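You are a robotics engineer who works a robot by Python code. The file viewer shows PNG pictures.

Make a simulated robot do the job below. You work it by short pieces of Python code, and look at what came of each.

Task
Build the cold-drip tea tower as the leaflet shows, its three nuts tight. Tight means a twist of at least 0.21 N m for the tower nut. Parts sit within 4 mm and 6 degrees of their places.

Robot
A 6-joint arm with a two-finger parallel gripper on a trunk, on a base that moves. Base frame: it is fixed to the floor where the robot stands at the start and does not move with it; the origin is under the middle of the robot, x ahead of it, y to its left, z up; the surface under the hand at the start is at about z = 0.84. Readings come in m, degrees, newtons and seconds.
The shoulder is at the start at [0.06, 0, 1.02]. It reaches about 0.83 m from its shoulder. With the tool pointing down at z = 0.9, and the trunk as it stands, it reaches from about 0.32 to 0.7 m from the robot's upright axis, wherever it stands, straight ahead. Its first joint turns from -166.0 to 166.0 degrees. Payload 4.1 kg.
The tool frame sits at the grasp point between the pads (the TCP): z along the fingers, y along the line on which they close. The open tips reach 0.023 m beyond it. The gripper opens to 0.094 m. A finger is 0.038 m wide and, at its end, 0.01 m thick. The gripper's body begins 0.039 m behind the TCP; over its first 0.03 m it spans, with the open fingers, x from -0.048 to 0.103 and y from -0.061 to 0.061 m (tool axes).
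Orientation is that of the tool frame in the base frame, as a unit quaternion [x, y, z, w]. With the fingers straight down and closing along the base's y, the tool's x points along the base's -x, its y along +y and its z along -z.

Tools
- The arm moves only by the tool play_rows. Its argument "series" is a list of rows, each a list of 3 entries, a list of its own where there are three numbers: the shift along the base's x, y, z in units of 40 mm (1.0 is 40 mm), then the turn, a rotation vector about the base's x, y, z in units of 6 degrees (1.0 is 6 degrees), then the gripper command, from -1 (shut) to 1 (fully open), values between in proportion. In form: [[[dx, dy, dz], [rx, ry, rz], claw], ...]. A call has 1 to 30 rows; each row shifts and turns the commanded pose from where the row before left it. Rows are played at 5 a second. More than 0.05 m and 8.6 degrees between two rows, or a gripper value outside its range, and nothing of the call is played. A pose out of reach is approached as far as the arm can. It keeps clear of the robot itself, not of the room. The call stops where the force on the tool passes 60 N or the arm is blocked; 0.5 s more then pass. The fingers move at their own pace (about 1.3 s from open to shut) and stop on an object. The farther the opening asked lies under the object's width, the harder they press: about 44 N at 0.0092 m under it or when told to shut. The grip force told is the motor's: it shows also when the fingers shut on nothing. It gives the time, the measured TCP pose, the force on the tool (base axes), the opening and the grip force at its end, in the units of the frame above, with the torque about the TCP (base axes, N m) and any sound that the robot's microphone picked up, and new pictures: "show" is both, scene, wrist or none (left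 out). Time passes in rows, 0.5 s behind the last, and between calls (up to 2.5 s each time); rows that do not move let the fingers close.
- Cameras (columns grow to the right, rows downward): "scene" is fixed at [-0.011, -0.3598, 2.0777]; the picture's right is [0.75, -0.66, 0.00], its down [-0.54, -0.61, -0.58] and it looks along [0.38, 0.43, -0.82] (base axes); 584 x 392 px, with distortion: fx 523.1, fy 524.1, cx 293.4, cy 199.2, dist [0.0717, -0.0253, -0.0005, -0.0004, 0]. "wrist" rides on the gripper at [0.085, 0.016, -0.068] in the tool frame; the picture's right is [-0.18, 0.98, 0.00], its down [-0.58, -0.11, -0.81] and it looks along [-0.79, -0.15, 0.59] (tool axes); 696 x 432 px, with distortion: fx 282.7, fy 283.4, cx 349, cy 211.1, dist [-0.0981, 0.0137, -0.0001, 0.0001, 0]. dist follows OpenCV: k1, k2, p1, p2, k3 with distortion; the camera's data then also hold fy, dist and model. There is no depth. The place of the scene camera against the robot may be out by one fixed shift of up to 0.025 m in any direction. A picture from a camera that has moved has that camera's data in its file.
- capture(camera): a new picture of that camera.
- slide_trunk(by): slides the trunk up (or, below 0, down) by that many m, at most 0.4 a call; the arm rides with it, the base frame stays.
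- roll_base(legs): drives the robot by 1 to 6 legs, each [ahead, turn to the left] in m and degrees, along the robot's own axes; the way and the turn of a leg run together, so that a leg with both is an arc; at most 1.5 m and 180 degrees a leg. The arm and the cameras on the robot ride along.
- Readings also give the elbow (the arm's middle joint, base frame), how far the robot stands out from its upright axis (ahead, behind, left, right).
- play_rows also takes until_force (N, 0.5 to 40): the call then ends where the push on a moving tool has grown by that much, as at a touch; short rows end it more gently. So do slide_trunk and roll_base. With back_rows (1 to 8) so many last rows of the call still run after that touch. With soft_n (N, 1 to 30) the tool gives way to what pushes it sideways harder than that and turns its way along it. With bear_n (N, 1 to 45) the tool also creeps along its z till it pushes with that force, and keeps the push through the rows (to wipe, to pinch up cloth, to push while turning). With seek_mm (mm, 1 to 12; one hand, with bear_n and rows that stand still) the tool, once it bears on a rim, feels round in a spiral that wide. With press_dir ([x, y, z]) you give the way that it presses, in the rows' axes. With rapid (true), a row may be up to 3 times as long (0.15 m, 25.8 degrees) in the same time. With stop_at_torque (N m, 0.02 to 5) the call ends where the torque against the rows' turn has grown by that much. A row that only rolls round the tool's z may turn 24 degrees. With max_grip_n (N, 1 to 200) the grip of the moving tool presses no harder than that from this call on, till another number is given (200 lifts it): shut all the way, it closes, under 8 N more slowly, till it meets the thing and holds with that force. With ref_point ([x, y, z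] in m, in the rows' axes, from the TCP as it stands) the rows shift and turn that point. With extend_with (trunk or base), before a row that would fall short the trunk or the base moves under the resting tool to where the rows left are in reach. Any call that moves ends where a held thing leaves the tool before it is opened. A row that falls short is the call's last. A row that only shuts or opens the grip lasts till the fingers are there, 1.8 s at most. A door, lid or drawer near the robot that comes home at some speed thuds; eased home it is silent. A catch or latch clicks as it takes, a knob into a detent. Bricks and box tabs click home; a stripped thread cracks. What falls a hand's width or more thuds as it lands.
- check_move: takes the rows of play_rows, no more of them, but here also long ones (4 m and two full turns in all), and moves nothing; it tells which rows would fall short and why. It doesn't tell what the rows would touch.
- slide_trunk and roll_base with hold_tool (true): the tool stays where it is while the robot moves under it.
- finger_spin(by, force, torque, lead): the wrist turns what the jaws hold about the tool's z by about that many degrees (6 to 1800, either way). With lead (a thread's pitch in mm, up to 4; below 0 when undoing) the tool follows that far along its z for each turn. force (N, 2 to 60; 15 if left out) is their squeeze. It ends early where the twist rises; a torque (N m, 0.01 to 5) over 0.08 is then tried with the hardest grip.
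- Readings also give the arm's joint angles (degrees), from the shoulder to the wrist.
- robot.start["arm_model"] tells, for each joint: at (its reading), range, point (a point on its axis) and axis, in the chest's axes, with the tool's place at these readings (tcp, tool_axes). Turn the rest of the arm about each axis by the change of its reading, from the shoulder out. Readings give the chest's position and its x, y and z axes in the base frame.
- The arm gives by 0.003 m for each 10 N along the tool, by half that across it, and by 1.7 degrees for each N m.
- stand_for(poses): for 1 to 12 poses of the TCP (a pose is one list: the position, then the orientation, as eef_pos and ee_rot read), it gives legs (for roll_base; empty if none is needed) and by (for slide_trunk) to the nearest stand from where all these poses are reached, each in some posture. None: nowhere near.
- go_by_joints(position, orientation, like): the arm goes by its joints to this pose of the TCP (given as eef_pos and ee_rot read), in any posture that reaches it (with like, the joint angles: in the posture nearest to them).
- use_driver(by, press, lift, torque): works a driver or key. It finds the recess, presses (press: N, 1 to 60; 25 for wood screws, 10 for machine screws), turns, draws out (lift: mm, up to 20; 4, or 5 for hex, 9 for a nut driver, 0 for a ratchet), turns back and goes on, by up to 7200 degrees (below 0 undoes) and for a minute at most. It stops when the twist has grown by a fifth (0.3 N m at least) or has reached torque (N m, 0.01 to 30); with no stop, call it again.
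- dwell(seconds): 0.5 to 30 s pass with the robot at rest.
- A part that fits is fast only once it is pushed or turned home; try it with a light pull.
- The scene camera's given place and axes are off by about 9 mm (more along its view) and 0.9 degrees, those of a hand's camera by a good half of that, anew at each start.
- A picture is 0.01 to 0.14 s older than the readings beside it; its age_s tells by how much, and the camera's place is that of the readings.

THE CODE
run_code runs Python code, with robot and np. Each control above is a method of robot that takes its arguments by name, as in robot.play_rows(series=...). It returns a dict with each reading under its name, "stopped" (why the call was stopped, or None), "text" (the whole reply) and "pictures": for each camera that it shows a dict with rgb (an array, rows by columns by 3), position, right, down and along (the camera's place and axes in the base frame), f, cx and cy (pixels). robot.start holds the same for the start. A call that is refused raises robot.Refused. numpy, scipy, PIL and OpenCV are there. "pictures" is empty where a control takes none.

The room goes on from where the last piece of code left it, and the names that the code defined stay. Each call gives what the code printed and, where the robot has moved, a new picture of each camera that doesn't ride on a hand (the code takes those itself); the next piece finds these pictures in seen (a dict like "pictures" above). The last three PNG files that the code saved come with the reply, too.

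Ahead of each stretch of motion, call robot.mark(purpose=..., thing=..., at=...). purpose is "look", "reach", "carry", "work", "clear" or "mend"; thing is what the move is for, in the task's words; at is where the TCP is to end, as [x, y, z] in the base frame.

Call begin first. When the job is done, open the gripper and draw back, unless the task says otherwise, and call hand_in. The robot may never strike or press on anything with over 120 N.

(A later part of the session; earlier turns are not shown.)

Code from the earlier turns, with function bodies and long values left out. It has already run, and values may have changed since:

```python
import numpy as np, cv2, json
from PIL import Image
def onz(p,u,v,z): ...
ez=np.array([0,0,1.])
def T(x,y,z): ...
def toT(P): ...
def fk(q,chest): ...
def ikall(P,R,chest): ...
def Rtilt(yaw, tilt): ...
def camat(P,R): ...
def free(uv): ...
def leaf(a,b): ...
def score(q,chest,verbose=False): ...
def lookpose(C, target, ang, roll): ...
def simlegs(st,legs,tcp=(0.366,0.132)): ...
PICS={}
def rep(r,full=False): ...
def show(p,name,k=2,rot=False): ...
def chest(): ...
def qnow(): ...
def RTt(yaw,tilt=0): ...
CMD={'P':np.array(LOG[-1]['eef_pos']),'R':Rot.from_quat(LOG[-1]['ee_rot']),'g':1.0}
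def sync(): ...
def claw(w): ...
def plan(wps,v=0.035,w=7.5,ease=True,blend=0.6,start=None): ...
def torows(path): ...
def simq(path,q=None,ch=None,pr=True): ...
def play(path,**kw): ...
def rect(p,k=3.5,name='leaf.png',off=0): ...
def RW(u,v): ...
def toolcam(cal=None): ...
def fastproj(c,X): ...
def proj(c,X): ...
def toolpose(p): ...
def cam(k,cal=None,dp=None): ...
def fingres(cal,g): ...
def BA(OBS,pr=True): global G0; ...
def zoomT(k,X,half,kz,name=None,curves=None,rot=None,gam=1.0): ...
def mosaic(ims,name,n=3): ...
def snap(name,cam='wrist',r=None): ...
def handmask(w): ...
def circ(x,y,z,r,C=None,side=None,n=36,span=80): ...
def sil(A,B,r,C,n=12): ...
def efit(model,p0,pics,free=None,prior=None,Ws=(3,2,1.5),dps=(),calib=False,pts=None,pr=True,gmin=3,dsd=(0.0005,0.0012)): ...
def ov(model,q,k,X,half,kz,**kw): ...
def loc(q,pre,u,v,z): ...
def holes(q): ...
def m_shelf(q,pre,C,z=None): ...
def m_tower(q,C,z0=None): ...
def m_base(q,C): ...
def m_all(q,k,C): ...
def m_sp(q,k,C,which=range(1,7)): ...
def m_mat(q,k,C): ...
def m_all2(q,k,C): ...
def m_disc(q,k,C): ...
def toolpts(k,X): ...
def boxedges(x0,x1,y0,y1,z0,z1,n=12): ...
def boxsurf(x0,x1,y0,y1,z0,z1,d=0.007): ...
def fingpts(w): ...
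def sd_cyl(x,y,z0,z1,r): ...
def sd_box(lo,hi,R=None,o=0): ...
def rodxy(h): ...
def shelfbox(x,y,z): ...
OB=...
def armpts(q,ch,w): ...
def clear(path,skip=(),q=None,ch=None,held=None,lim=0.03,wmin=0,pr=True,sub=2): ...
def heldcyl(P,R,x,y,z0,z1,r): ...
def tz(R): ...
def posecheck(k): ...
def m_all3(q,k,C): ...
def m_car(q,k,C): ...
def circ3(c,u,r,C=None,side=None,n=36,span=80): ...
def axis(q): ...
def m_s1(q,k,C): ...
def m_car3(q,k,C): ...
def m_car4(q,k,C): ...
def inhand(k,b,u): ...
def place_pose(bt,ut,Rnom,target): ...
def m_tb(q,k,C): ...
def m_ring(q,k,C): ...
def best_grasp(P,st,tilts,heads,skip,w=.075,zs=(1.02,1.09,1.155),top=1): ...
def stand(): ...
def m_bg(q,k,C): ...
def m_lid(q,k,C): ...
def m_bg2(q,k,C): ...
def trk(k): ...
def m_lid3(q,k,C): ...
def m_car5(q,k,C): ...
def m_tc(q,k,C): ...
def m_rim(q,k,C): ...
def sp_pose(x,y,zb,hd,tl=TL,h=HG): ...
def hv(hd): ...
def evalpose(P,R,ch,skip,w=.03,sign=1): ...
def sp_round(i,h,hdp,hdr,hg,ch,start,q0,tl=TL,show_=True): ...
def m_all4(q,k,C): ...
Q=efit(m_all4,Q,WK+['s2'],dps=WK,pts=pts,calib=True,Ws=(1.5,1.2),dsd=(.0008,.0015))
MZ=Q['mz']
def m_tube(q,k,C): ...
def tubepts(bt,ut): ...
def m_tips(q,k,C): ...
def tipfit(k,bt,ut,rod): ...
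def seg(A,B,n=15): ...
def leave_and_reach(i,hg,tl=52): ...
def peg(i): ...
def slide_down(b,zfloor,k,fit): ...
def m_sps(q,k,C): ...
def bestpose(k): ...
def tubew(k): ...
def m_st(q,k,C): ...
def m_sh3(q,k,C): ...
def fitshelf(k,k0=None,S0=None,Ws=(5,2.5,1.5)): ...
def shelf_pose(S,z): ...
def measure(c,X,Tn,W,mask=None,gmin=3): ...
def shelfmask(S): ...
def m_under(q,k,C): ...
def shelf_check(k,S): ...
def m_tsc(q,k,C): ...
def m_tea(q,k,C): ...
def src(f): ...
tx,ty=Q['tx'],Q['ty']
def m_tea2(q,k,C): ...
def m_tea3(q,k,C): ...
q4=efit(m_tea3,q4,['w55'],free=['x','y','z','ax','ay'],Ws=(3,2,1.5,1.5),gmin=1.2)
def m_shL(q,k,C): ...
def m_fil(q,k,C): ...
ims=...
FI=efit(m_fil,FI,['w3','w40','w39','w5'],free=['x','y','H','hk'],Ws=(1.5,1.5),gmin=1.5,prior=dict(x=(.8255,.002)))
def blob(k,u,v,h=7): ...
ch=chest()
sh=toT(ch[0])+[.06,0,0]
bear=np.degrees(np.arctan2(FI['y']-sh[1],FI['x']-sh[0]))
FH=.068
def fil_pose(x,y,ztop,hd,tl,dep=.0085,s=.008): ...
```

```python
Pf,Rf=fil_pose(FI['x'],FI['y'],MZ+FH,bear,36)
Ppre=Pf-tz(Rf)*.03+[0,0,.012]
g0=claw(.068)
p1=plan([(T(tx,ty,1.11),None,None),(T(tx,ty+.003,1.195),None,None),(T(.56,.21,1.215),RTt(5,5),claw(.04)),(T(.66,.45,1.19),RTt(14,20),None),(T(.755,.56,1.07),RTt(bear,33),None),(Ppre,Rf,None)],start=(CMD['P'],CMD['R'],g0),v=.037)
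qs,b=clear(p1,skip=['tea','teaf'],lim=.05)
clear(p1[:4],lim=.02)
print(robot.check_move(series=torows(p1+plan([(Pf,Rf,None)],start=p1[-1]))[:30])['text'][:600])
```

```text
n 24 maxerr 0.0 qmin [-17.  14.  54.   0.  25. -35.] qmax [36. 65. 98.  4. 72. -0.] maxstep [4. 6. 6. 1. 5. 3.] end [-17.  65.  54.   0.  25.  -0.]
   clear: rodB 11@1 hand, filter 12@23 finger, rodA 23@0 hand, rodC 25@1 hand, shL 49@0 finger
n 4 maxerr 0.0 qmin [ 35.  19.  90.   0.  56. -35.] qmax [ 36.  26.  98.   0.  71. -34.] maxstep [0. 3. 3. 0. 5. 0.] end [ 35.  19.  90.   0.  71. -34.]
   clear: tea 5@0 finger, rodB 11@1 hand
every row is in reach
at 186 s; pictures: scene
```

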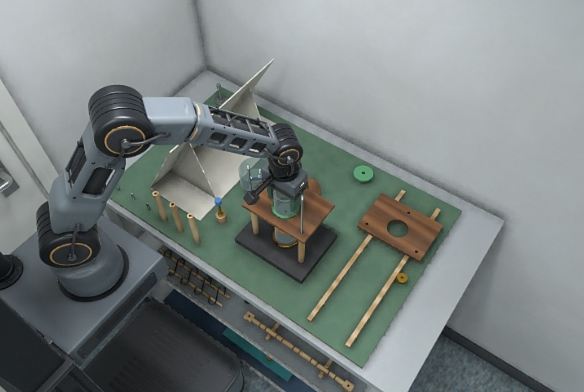

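```python
robot.mark(purpose='clear',thing='tea glass',at=T(tx,ty,1.195).tolist())
r=play([(CMD['P'],CMD['R'],g0)])
robot.mark(purpose='reach',thing='filter',at=Pf.tolist())
r=play(p1)
snap('w57'); snap('s57','scene'); show(PICS['w57'],'a.png',2,True); trk('w57')
```

```text
t 186.5 stop: None | P [0.5087 0.0914 1.0598] z [ 0.0082  0.001  -1.    ] x [-0.9999  0.0077 -0.0082] | F [ 0.2 -0.5  1.3] M [-0.01  0.01 -0.01] | w 0.0679 g 0.1 | q [35.5, 27.5, 0.0, 98.9, 0.4, 53.2, -35.0]
    {'mean force': [-0.06, 0.11, 0.02], "joints allow a turn about the tool's z of": [200.0, -130.0]}
    err mm [ 0.1 -0.  -0.1] deg [0. 0. 0.]
t 191.8 stop: None | P [0.8061 0.5826 0.9689] z [ 0.5538  0.1761 -0.8138] x [-0.7748 -0.2489 -0.5811] | F [ 0.4 -0.3 -0.6] M [-0.01  0.    0.01] | w 0.0398 g 0.0 | q [-17.4, 65.6, 0.0, 53.2, -0.1, 25.6, 0.0]
    {"joints allow a turn about the tool's z of": [170.0, -170.0]}
    err mm [ 1.4  2.7 -0. ] deg [-0.22  0.42  0.11]
true-cmd mm [0.8 2.5 0.4] deg [-0.21  0.42  0.14] true [0.8056 0.5824 0.9694]
at 192 s; pictures: scene, a.png
```

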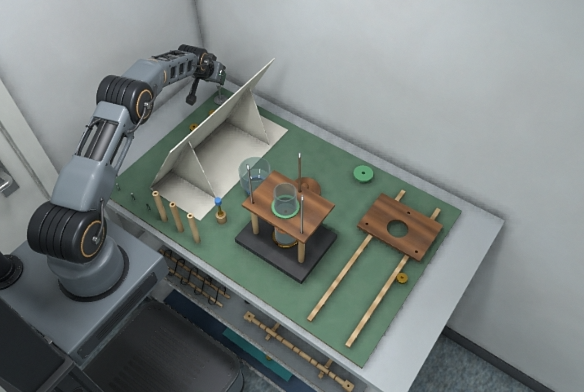

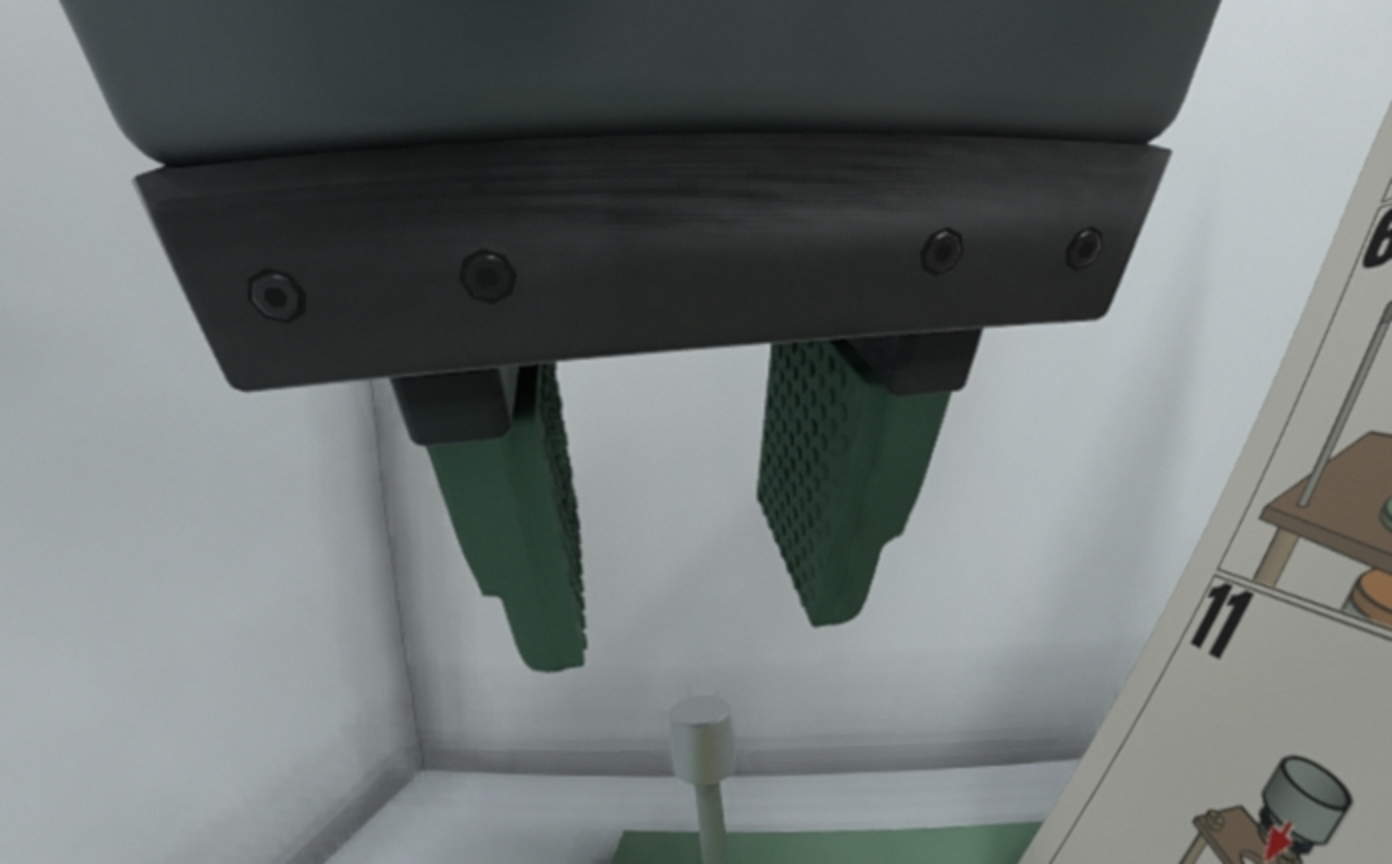

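```python
a=ov(m_fil,FI,'w57',(FI['x'],FI['y'],.905),50,8)
F2=efit(m_fil,FI,['w57','w3','w40','w39','w5'],free=['x','y','H','hk','rk','rs'],dps=['w57'],Ws=(5,3,2,1.5),gmin=1.0,dsd=(.0005,.001))
b=ov(m_fil,F2,'w57',(FI['x'],FI['y'],.905),50,8)
mosaic([a,b],'a.png',2)
```

```text
x=827.8(0.3) y=587.2(0.1) H=66.9(0.2) hk=11.7(0.3) rk=7.1(0.1) rs=3.0(0.1)
   {'w57': (26, 0.26), 'w3': (15, 0.16), 'w40': (62, 0.39), 'w39': (53, 0.24), 'w5': (11, 0.33)}
   dp w57 [ 0.32 -1.01  0.21] [-0.02 -0.01 -0.01]
at 192 s; pictures: a.png
```

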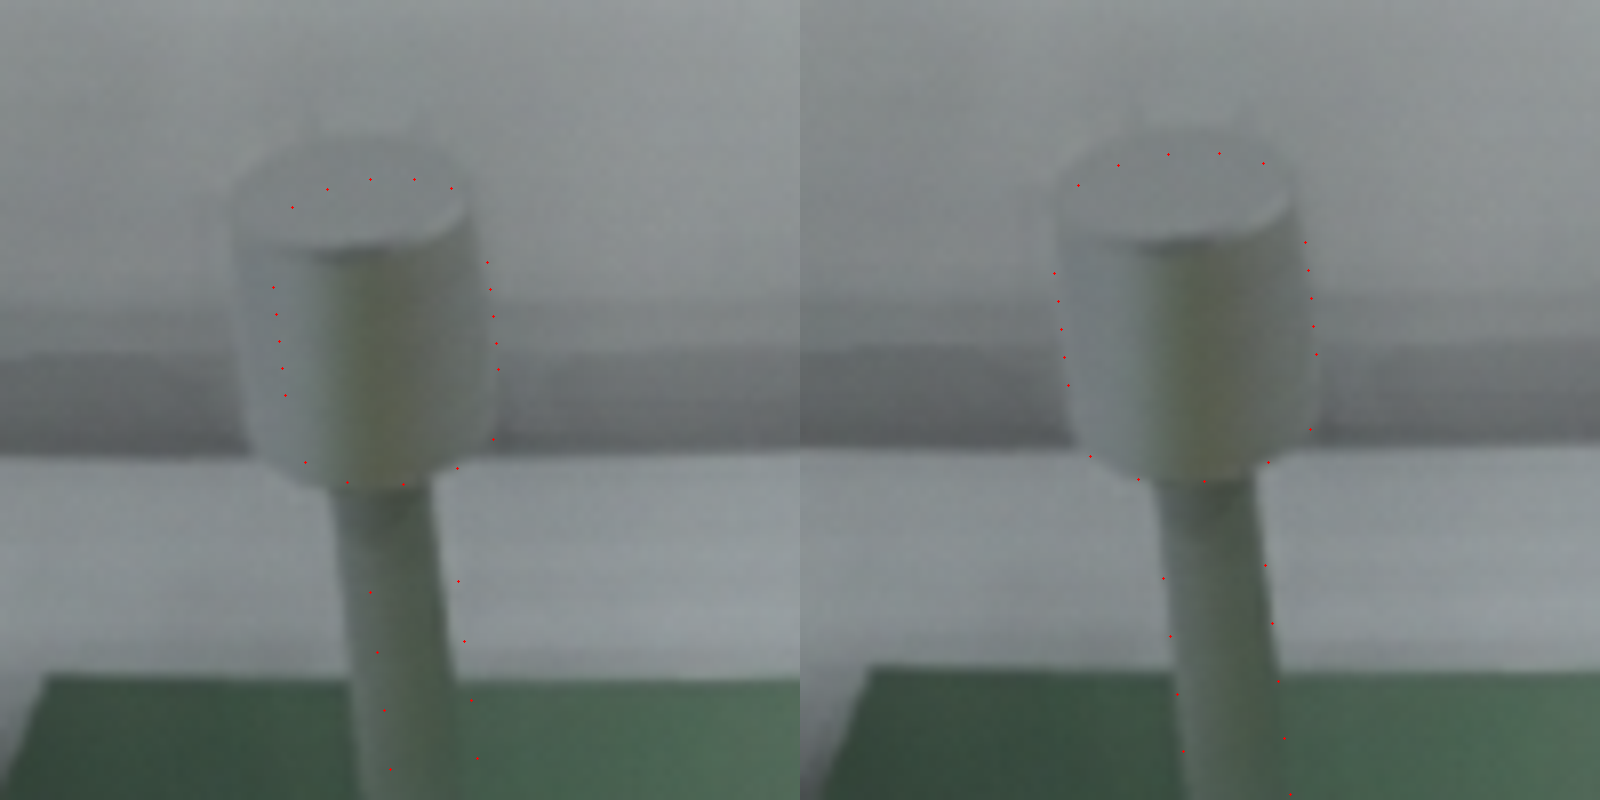

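```python
F2.update(H=.069,hk=.014,rk=.007)
F2=efit(m_fil,F2,['w57','w3','w40','w39','w5'],free=['x','y','H','hk','rk','rs'],dps=['w57'],Ws=(2,1.5),gmin=.6,dsd=(.0005,.001))
b=ov(m_fil,F2,'w57',(FI['x'],FI['y'],.905),50,8)
mosaic([b,ov(m_fil,F2,'w40',(FI['x'],FI['y'],.885),28,14)],'a.png',2); e=trk('w57')
```

```text
x=827.4(0.3) y=587.2(0.1) H=67.8(0.2) hk=12.9(0.2) rk=7.0(0.1) rs=2.9(0.1)
   {'w57': (28, 0.29), 'w3': (15, 0.22), 'w40': (62, 0.45), 'w39': (53, 0.25), 'w5': (11, 0.2)}
   dp w57 [ 0.17 -0.98 -0.13] [-0.02 -0.   -0.01]
true-cmd mm [1.  1.5 0.3] deg [-0.23  0.42  0.13] true [0.8058 0.5814 0.9693]
at 192 s; pictures: a.png
```

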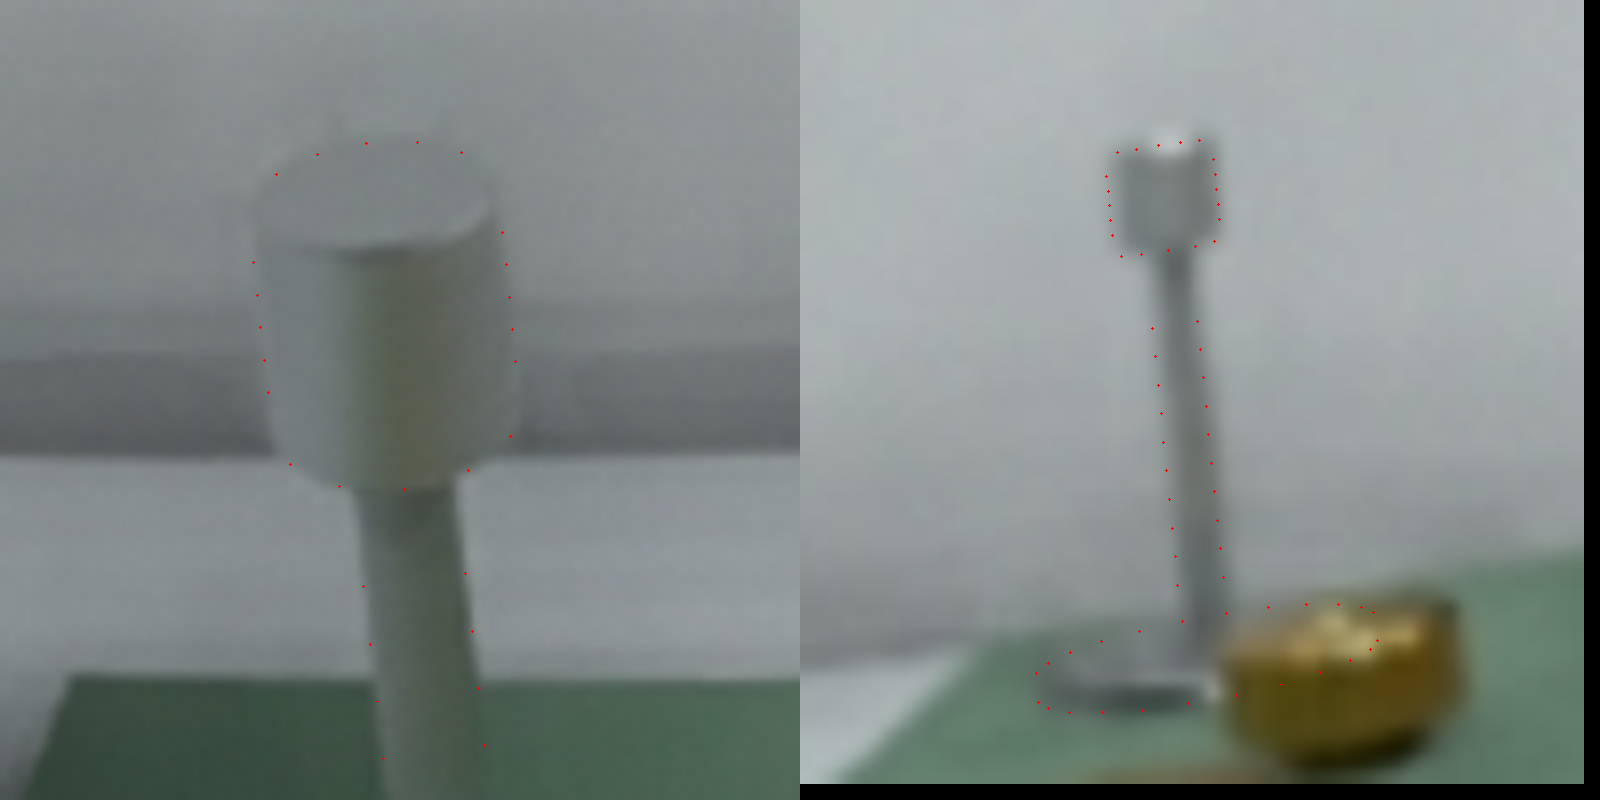

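```python
Pf,Rf=fil_pose(F2['x'],F2['y'],MZ+.0683,bear,36,dep=.009,s=.009)
p=plan([(Pf-e*[1,1,0],Rf,claw(.032))],v=.016); clear(p,skip=['filter'])
r=play(p)
snap('w58'); trk('w58')
F3=efit(m_fil,F2,['w58'],free=['x','y','z'],Ws=(3,2,1.5),gmin=.6)
mosaic([ov(m_fil,F3,'w58',(F3['x'],F3['y'],.91),90,5)],'a.png',1)
bt,ut=inhand('w58',np.array([F3['x'],F3['y'],F3['z']+F3['H']]),ez); print('knob top in hand',bt*1000,ut, 'crossing',(bt+ut*(.023-bt[2])/ut[2])*1000,'depth',-(.023-bt[2])/ut[2]*1000)
```

```text
n 4 maxerr 0.0 qmin [-17.  67.  42.   0.  25.  -0.] qmax [-17.  75.  52.   0.  27.  -0.] maxstep [0. 3. 4. 0. 1. 0.] end [-17.  75.  42.   0.  27.  -0.]
   clear: 
t 193.1 stop: None | P [0.8217 0.5856 0.9325] z [ 0.5538  0.1761 -0.8138] x [-0.7748 -0.2489 -0.5811] | F [-0.3  0.6 -0.4] M [-0.03 -0.03  0.04] | w 0.0319 g 0.1 | q [-17.4, 75.2, 0.0, 41.2, -0.1, 28.1, 0.0]
    {"joints allow a turn about the tool's z of": [170.0, -170.0]}
    err mm [0.5 1.6 0.6] deg [-0.22  0.42  0.11]
true-cmd mm [ 0.5  2.4 -0.2] deg [-0.26  0.46  0.15] true [0.8217 0.5864 0.9317]
x=825.6(0.2) y=587.4(0.0) z=849.1(0.1)
   {'w58': (50, 0.14)}
knob top in hand [ 5.3282 -0.2091 14.3268] [-0.5805 -0.0019 -0.8142] crossing [11.5121 -0.1892 23.    ] depth 10.65199263572626
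at 193 s; pictures: scene, a.png
```

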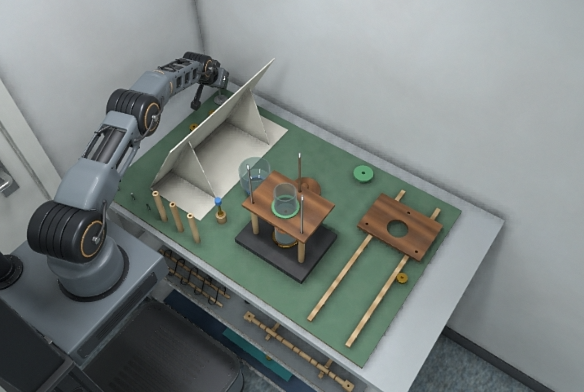

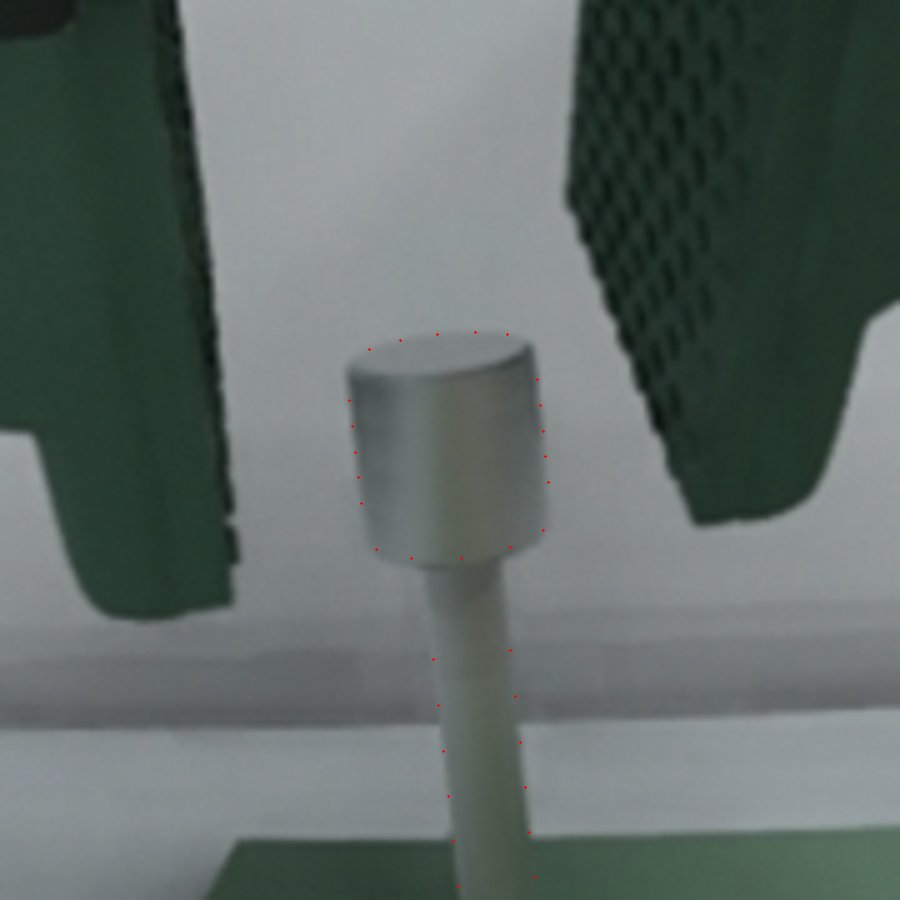

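```python
r=play([(CMD['P'],CMD['R'],-1.0)],max_grip_n=28)
snap('w59'); F3['hk']=.014
F4=efit(m_fil,F3,['w59'],free=['x','y','z','ax','ay'],prior=dict(ax=(0,.003),ay=(0,.003)),Ws=(3,2,1.5),gmin=.6)
mosaic([ov(m_fil,F4,'w59',(F3['x'],F3['y'],.90),100,4)],'a.png',1)
u=axis(F4); b0=np.array([F4['x'],F4['y'],F4['z']]); bt,ut=inhand('w59',b0,u); print(bt*1000,ut)
hd=heldcyl(CMD['P'],CMD['R'],F3['x'],F3['y'],.848,.853,.022)
Rp=RTt(0,36)
Pp,Rp=place_pose(bt,ut,Rp,(tx,ty,1.085)); print(toT(Pp))
pc=plan([(CMD['P']+T(-.004,0,.04),None,None),(T(.755,.565,1.08),None,None),(T(.67,.47,1.225),RTt(12,36),None),(T(.58,.30,1.27),RTt(6,36),None),(T(.515,.12,1.275),Rp,None),(Pp+[0,0,.06],Rp,None),(Pp,Rp,None)],v=.03)
qs,b=clear(pc,skip=['filter'],held=hd,lim=.05); print(qs.round(0))
```

```text
t 194.6 stop: None | P [0.8216 0.5858 0.9336] z [ 0.5554  0.1761 -0.8127] x [-0.7737 -0.2488 -0.5826] | F [ 0.6 -0.4  2.2] M [-0.05 -0.05 -0.01] | w 0.0127 g 26.1 | q [-17.4, 75.0, 0.0, 41.4, -0.3, 28.0, 0.1]
    {'mean force': [-0.12, -0.13, 0.66], "joints allow a turn about the tool's z of": [170.0, -170.0]}
    err mm [0.3 1.8 1.7] deg [-0.21  0.31  0.1 ]
x=825.8(0.3) y=587.3(0.1) z=849.2(0.2) ax=1.5(0.3) ay=0.5(0.2)
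   {'w59': (36, 0.18)}
[44.3019  0.1185 70.872 ] [-0.5944 -0.003  -0.8042]
[0.5013 0.0944 1.1683]
n 30 maxerr 0.0 qmin [-17.  -3.  44.  -0.  26. -73.] qmax [ 45.  72. 114.  42.  50.   0.] maxstep [5. 6. 8. 3. 4. 5.] end [ 45.   7. 114.  42.  39. -73.]
   clear: tea 12@29 held, mat 15@0 held, rodB 35@26 held, rodA 39@29 hand, rodC 39@29 hand, leaf 46@0 held
[[-17.  72.  44.   0.  27.  -0.]
 [-17.  67.  49.   0.  28.  -0.]
 [-17.  61.  57.  -0.  26.   0.]
 [-17.  55.  63.  -0.  26.   0.]
 [-17.  50.  69.  -0.  26.   0.]
 [-17.  45.  73.  -0.  26.   0.]
 [-17.  40.  78.  -0.  27.   0.]
 [-16.  35.  82.   0.  27.  -0.]
 [-15.  31.  85.   0.  29.  -0.]
 [-14.  26.  87.   0.  30.  -1.]
 [-12.  22.  90.   1.  32.  -1.]
 [-11.  18.  91.   1.  34.  -2.]
 [ -9.  15.  94.   2.  36.  -3.]
 [ -6.  11.  97.   4.  36.  -6.]
 [ -3.   8. 100.   6.  37. -10.]
 [  0.   5. 102.   8.  37. -14.]
 [  4.   3. 104.  11.  38. -17.]
 [  7.   0. 105.  13.  40. -21.]
 [ 11.  -2. 106.  15.  41. -26.]
 [ 16.  -3. 107.  18.  43. -30.]
 [ 20.  -3. 107.  20.  44. -35.]
 [ 25.  -3. 107.  23.  45. -40.]
 [ 29.  -2. 107.  25.  47. -44.]
 [ 34.  -2. 106.  27.  48. -48.]
 [ 38.  -0. 104.  29.  50. -52.]
 [ 42.   1. 104.  31.  50. -56.]
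 [ 44.   3. 107.  33.  48. -61.]
 [ 45.   4. 109.  36.  45. -66.]
 [ 45.   6. 113.  40.  41. -71.]
 [ 45.   7. 114.  42.  39. -73.]]
at 195 s; pictures: scene, a.png
```

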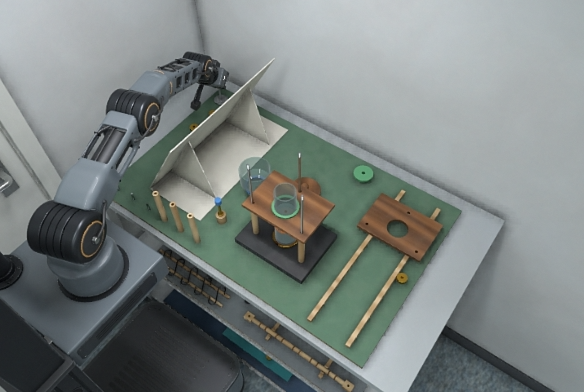

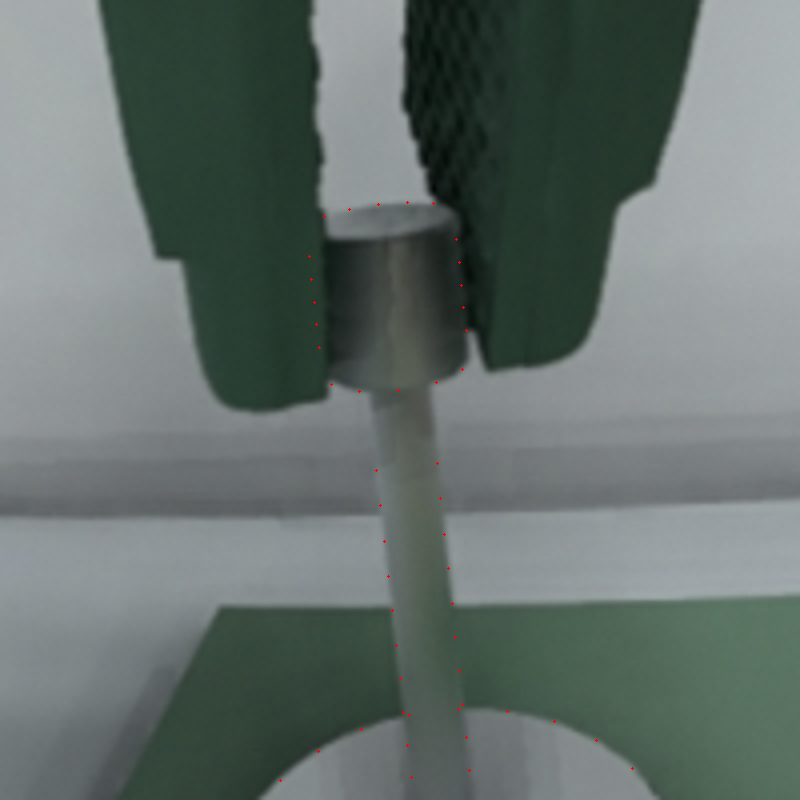

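```python
top=b0+u*F4['H']; bt,ut=inhand('w59',top-ez*F4['H'],ez)
Pp,Rp=place_pose(bt,ut,RTt(0,36),(tx,ty-.0005,1.082)); print(toT(Pp))
robot.mark(purpose='carry',thing='filter',at=(Pp-[0,0,.088]).tolist())
pc=plan([(CMD['P']+T(-.004,0,.04),None,None),(T(.755,.565,1.08),None,None),(T(.67,.47,1.225),RTt(12,36),None),(T(.58,.30,1.265),RTt(6,36),None),(T(.512,.12,1.268),Rp,None),(Pp+[0,0,.06],Rp,None),(Pp,Rp,None)],v=.031)
print(len(pc)); r=play(pc); del OB['filter']
snap('w60'); snap('s60','scene'); show(PICS['w60'],'a.png',2,True); trk('w60')
```

```text
[0.5015 0.0939 1.1654]
29
t 201.0 stop: None | P [0.5009 0.0964 1.1663] z [ 0.579  -0.0001 -0.8153] x [-0.8153 -0.0077 -0.579 ] | F [-1.   0.   0.3] M [ 0.01 -0.01  0.01] | w 0.0127 g 26.2 | q [44.7, 7.4, 0.0, 113.6, 39.8, 39.3, -71.9]
    {"joints allow a turn about the tool's z of": [240.0, -100.0]}
    err mm [-0.6  2.5  0.9] deg [-0.08  0.18  0.36]
true-cmd mm [-0.8  2.1  0.6] deg [-0.05  0.23  0.39] true [0.5007 0.0961 1.1661]
at 201 s; pictures: scene, a.png
```

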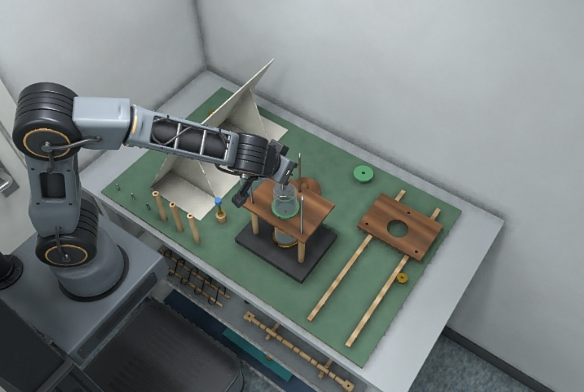

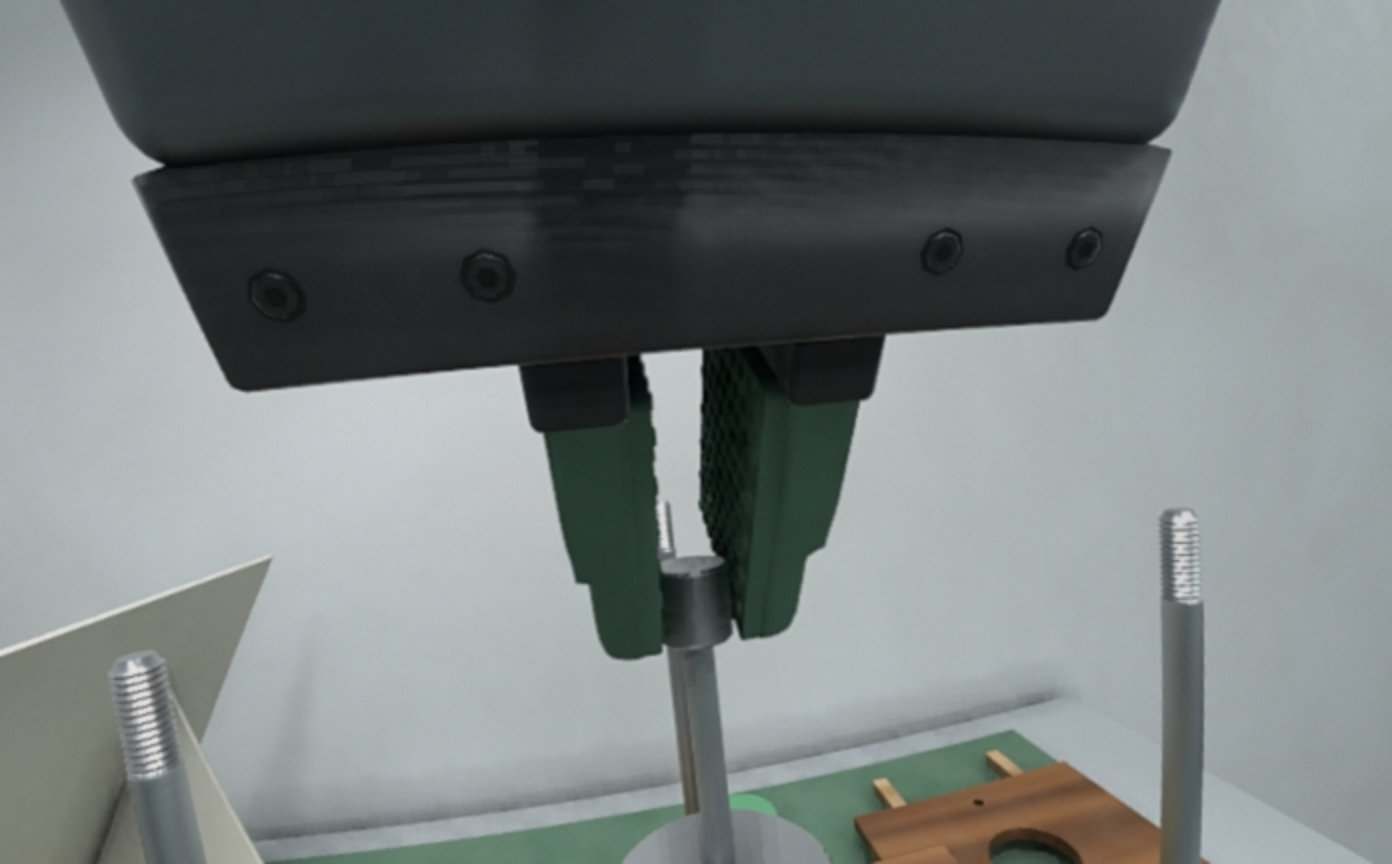

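```python
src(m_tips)
def m_rods(q,k,C):
    out=[]
    for n in RODS:
        x,y=rodxy(n); out+=sil((x,y,RZ[0]),(x,y,RZ[1]),Q['rr'],C,24)
    return out
RODS='AC'; RZ=(1.015,1.135)
def m_56(q,k,C): return m_rods(q,k,C)+m_shL(dict(x=q['sx'],y=q['sy'],z=1.0058,a=q['sa'],R=.029),k,C)[:2]
s=efit(m_56,dict(sx=tx,sy=ty,sa=Q['ta']/10),['w56'],dps=['w56'],Ws=(5,3,1.5),dsd=(.001,.002)); trk('w56')
g=dict(q4); g.update(x=tx,y=ty-.001,z=1.071); g=efit(m_tea3,g,['w56'],free=['x','y','z','ax','ay'],Ws=(4,2,1.5,1.5),gmin=1.2)
print('glass top',g['x'],g['y'],g['z'],'flange',np.array([g['x'],g['y'],g['z']])-axis(g)*.065); GT=g
RZ=(1.085,1.135)
def m_60(q,k,C): return m_rods(q,k,C)+m_tips(Q,k,C)
efit(m_60,dict(d=0.),['w60'],dps=['w60'],Ws=(5,3,1.5),dsd=(.001,.002)); e=trk('w60')
Pt,Rt=cam('w60')['tool']; bb=toT(Pt+Rt@bt); uu=toT(Rt@ut); F5=dict(F4); F5.update(x=bb[0],y=bb[1],z=bb[2],ax=uu[0]/10,ay=uu[1]/10); print(bb,uu)
mosaic([ov(m_fil,F5,'w60',(bb[0],bb[1],bb[2]+.045),100,4),ov(m_60,Q,'w60',(bb[0],bb[1],bb[2]+.045),300,1)],'a.png',2)
```

```text
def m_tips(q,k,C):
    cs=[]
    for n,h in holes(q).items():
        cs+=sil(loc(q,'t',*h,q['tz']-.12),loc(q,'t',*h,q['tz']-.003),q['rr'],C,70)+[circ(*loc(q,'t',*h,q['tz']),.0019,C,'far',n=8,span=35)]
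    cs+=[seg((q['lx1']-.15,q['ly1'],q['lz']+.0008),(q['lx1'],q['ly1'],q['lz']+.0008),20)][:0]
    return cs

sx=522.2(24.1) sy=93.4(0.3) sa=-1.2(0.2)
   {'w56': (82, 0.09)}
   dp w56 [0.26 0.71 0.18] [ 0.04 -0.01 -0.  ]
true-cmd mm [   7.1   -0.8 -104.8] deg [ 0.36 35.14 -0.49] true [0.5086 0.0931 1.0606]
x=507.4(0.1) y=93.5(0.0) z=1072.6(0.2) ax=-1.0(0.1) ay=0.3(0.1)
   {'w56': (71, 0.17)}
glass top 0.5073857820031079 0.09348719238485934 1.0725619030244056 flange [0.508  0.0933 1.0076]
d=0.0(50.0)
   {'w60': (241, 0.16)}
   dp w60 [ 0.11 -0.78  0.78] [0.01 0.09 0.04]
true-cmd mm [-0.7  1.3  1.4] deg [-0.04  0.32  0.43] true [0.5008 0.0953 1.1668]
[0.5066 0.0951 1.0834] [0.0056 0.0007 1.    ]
at 201 s; pictures: a.png
```

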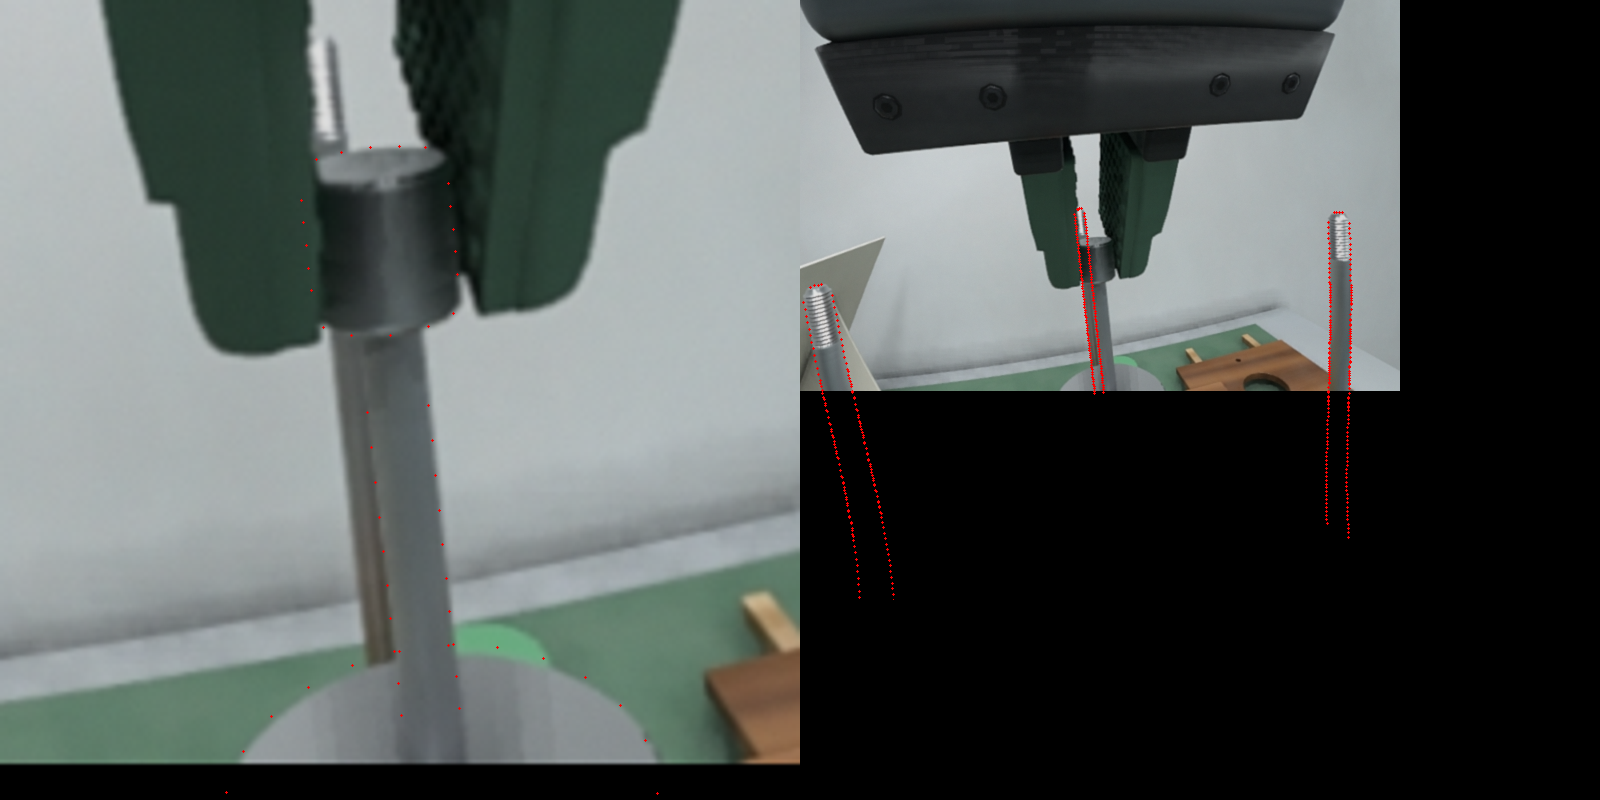

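```python
P0=CMD['P'].copy(); d=T(.0013,-.0018,0)
r=play(plan([(P0+d+[0,0,-.006],None,None),(P0+d+[0,0,-.0855],None,None)],v=.005,ease=False,blend=0),until_force=2.5)
snap('w61'); show(PICS['w61'],'a.png',2,True); print(toT(CMD['P']-P0))
```

```text
t 202.3 stop: stopped in row 4: the force on the tool changed by as much as was asked; the commanded pose now lies on the row's line, as far along as the tool got | P [0.5011 0.0941 1.155 ] z [ 0.579  -0.0001 -0.8153] x [-0.8153 -0.0077 -0.579 ] | F [ 0.1 -0.2  1.3] M [-0.02  0.04  0.  ] | w 0.0127 g 25.6 | q [44.7, 8.7, 0.0, 114.1, 41.2, 37.9, -73.7]
    {"joints allow a turn about the tool's z of": [240.0, -100.0], 'stopped in row 4': "the force on the tool changed by as much as was asked; the commanded pose now lies on the row's line, as far along as the tool got"}
    err mm [0. 0. 0.] deg [0. 0. 0.]
[-0.0004  0.0002 -0.0104]
at 202 s; pictures: scene, a.png
```

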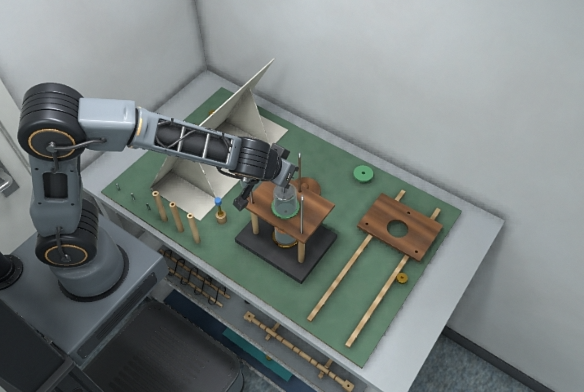

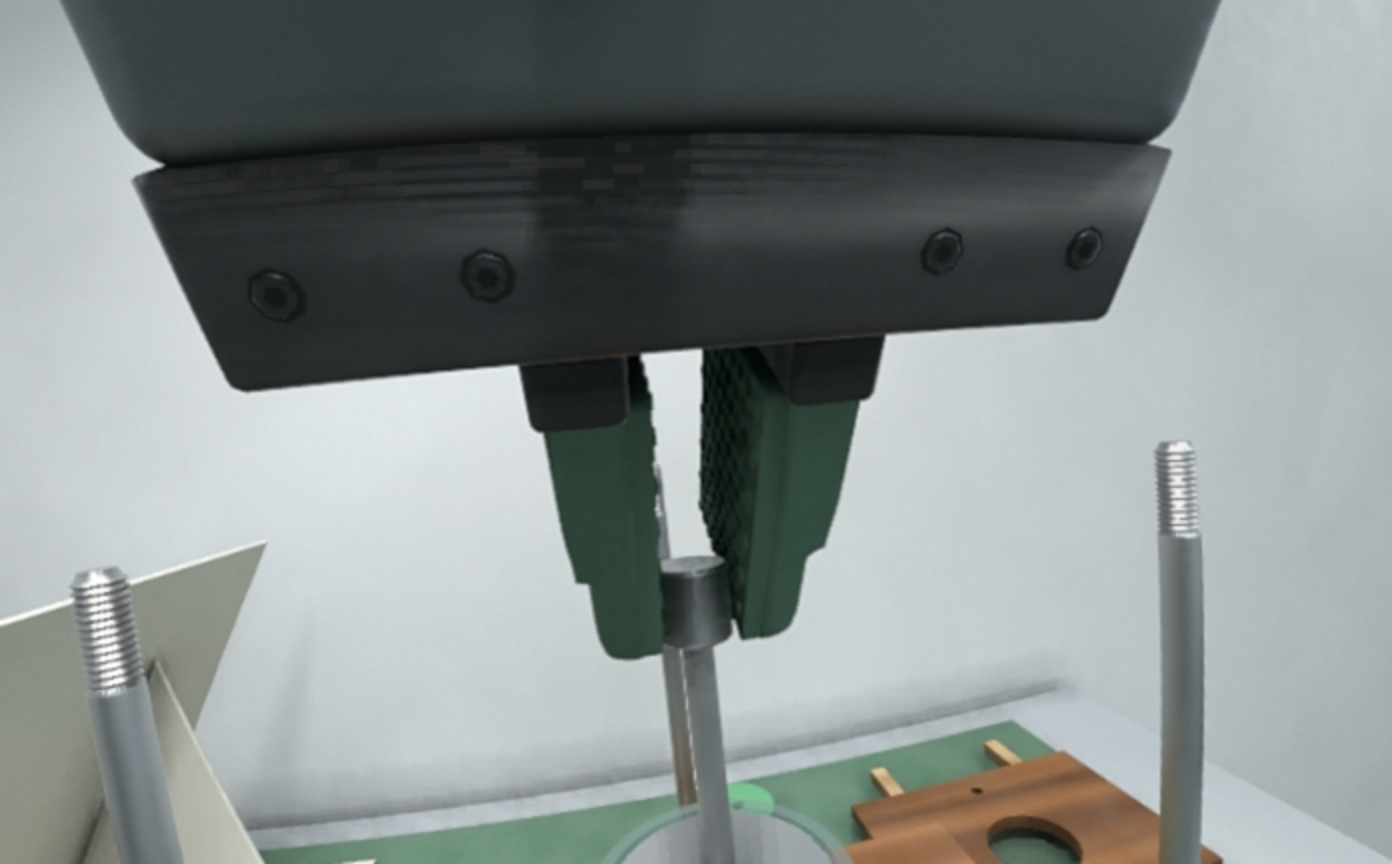

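```python
efit(m_60,dict(d=0.),['w61'],dps=['w61'],Ws=(5,3,1.5),dsd=(.001,.002)); e=trk('w61')
Pt,Rt=cam('w61')['tool']; bb=toT(Pt+Rt@bt); uu=toT(Rt@ut); F5=dict(F4); F5.update(x=bb[0],y=bb[1],z=bb[2],ax=uu[0]/10,ay=uu[1]/10); print(bb,uu)
def m_both(q,k,C): return m_fil(F5,k,C)+[circ(.5078,.0934,1.0722,.0275,C,'far',n=60),circ(.5078,.0934,1.0722,.0245,C,'far',n=60)]
a=ov(m_both,F5,'w61',(bb[0]+.02,bb[1],bb[2]+.003),75,11); b=zoomT('w61',(bb[0]+.02,bb[1],bb[2]+.003),75,11)
mosaic([a[:700],b[:700]],'a.png',1)
mosaic([zoomT('s60',(tx,ty,1.08),30,12),np.array(Image.fromarray(seen['scene']['rgb']).crop((255,160,315,220)).resize((720,720),Image.BICUBIC))],'b.png',2)
```

```text
d=0.0(50.0)
   {'w61': (262, 0.19)}
   dp w61 [ 0.74 -0.33  1.04] [-0.04  0.05  0.03]
true-cmd mm [ 1.1 -0.6  0.7] deg [-0.04  0.15  0.02] true [0.5022 0.0936 1.1557]
[0.508  0.0933 1.0723] [0.0058 0.0021 1.    ]
at 202 s; pictures: a.png, b.png
```

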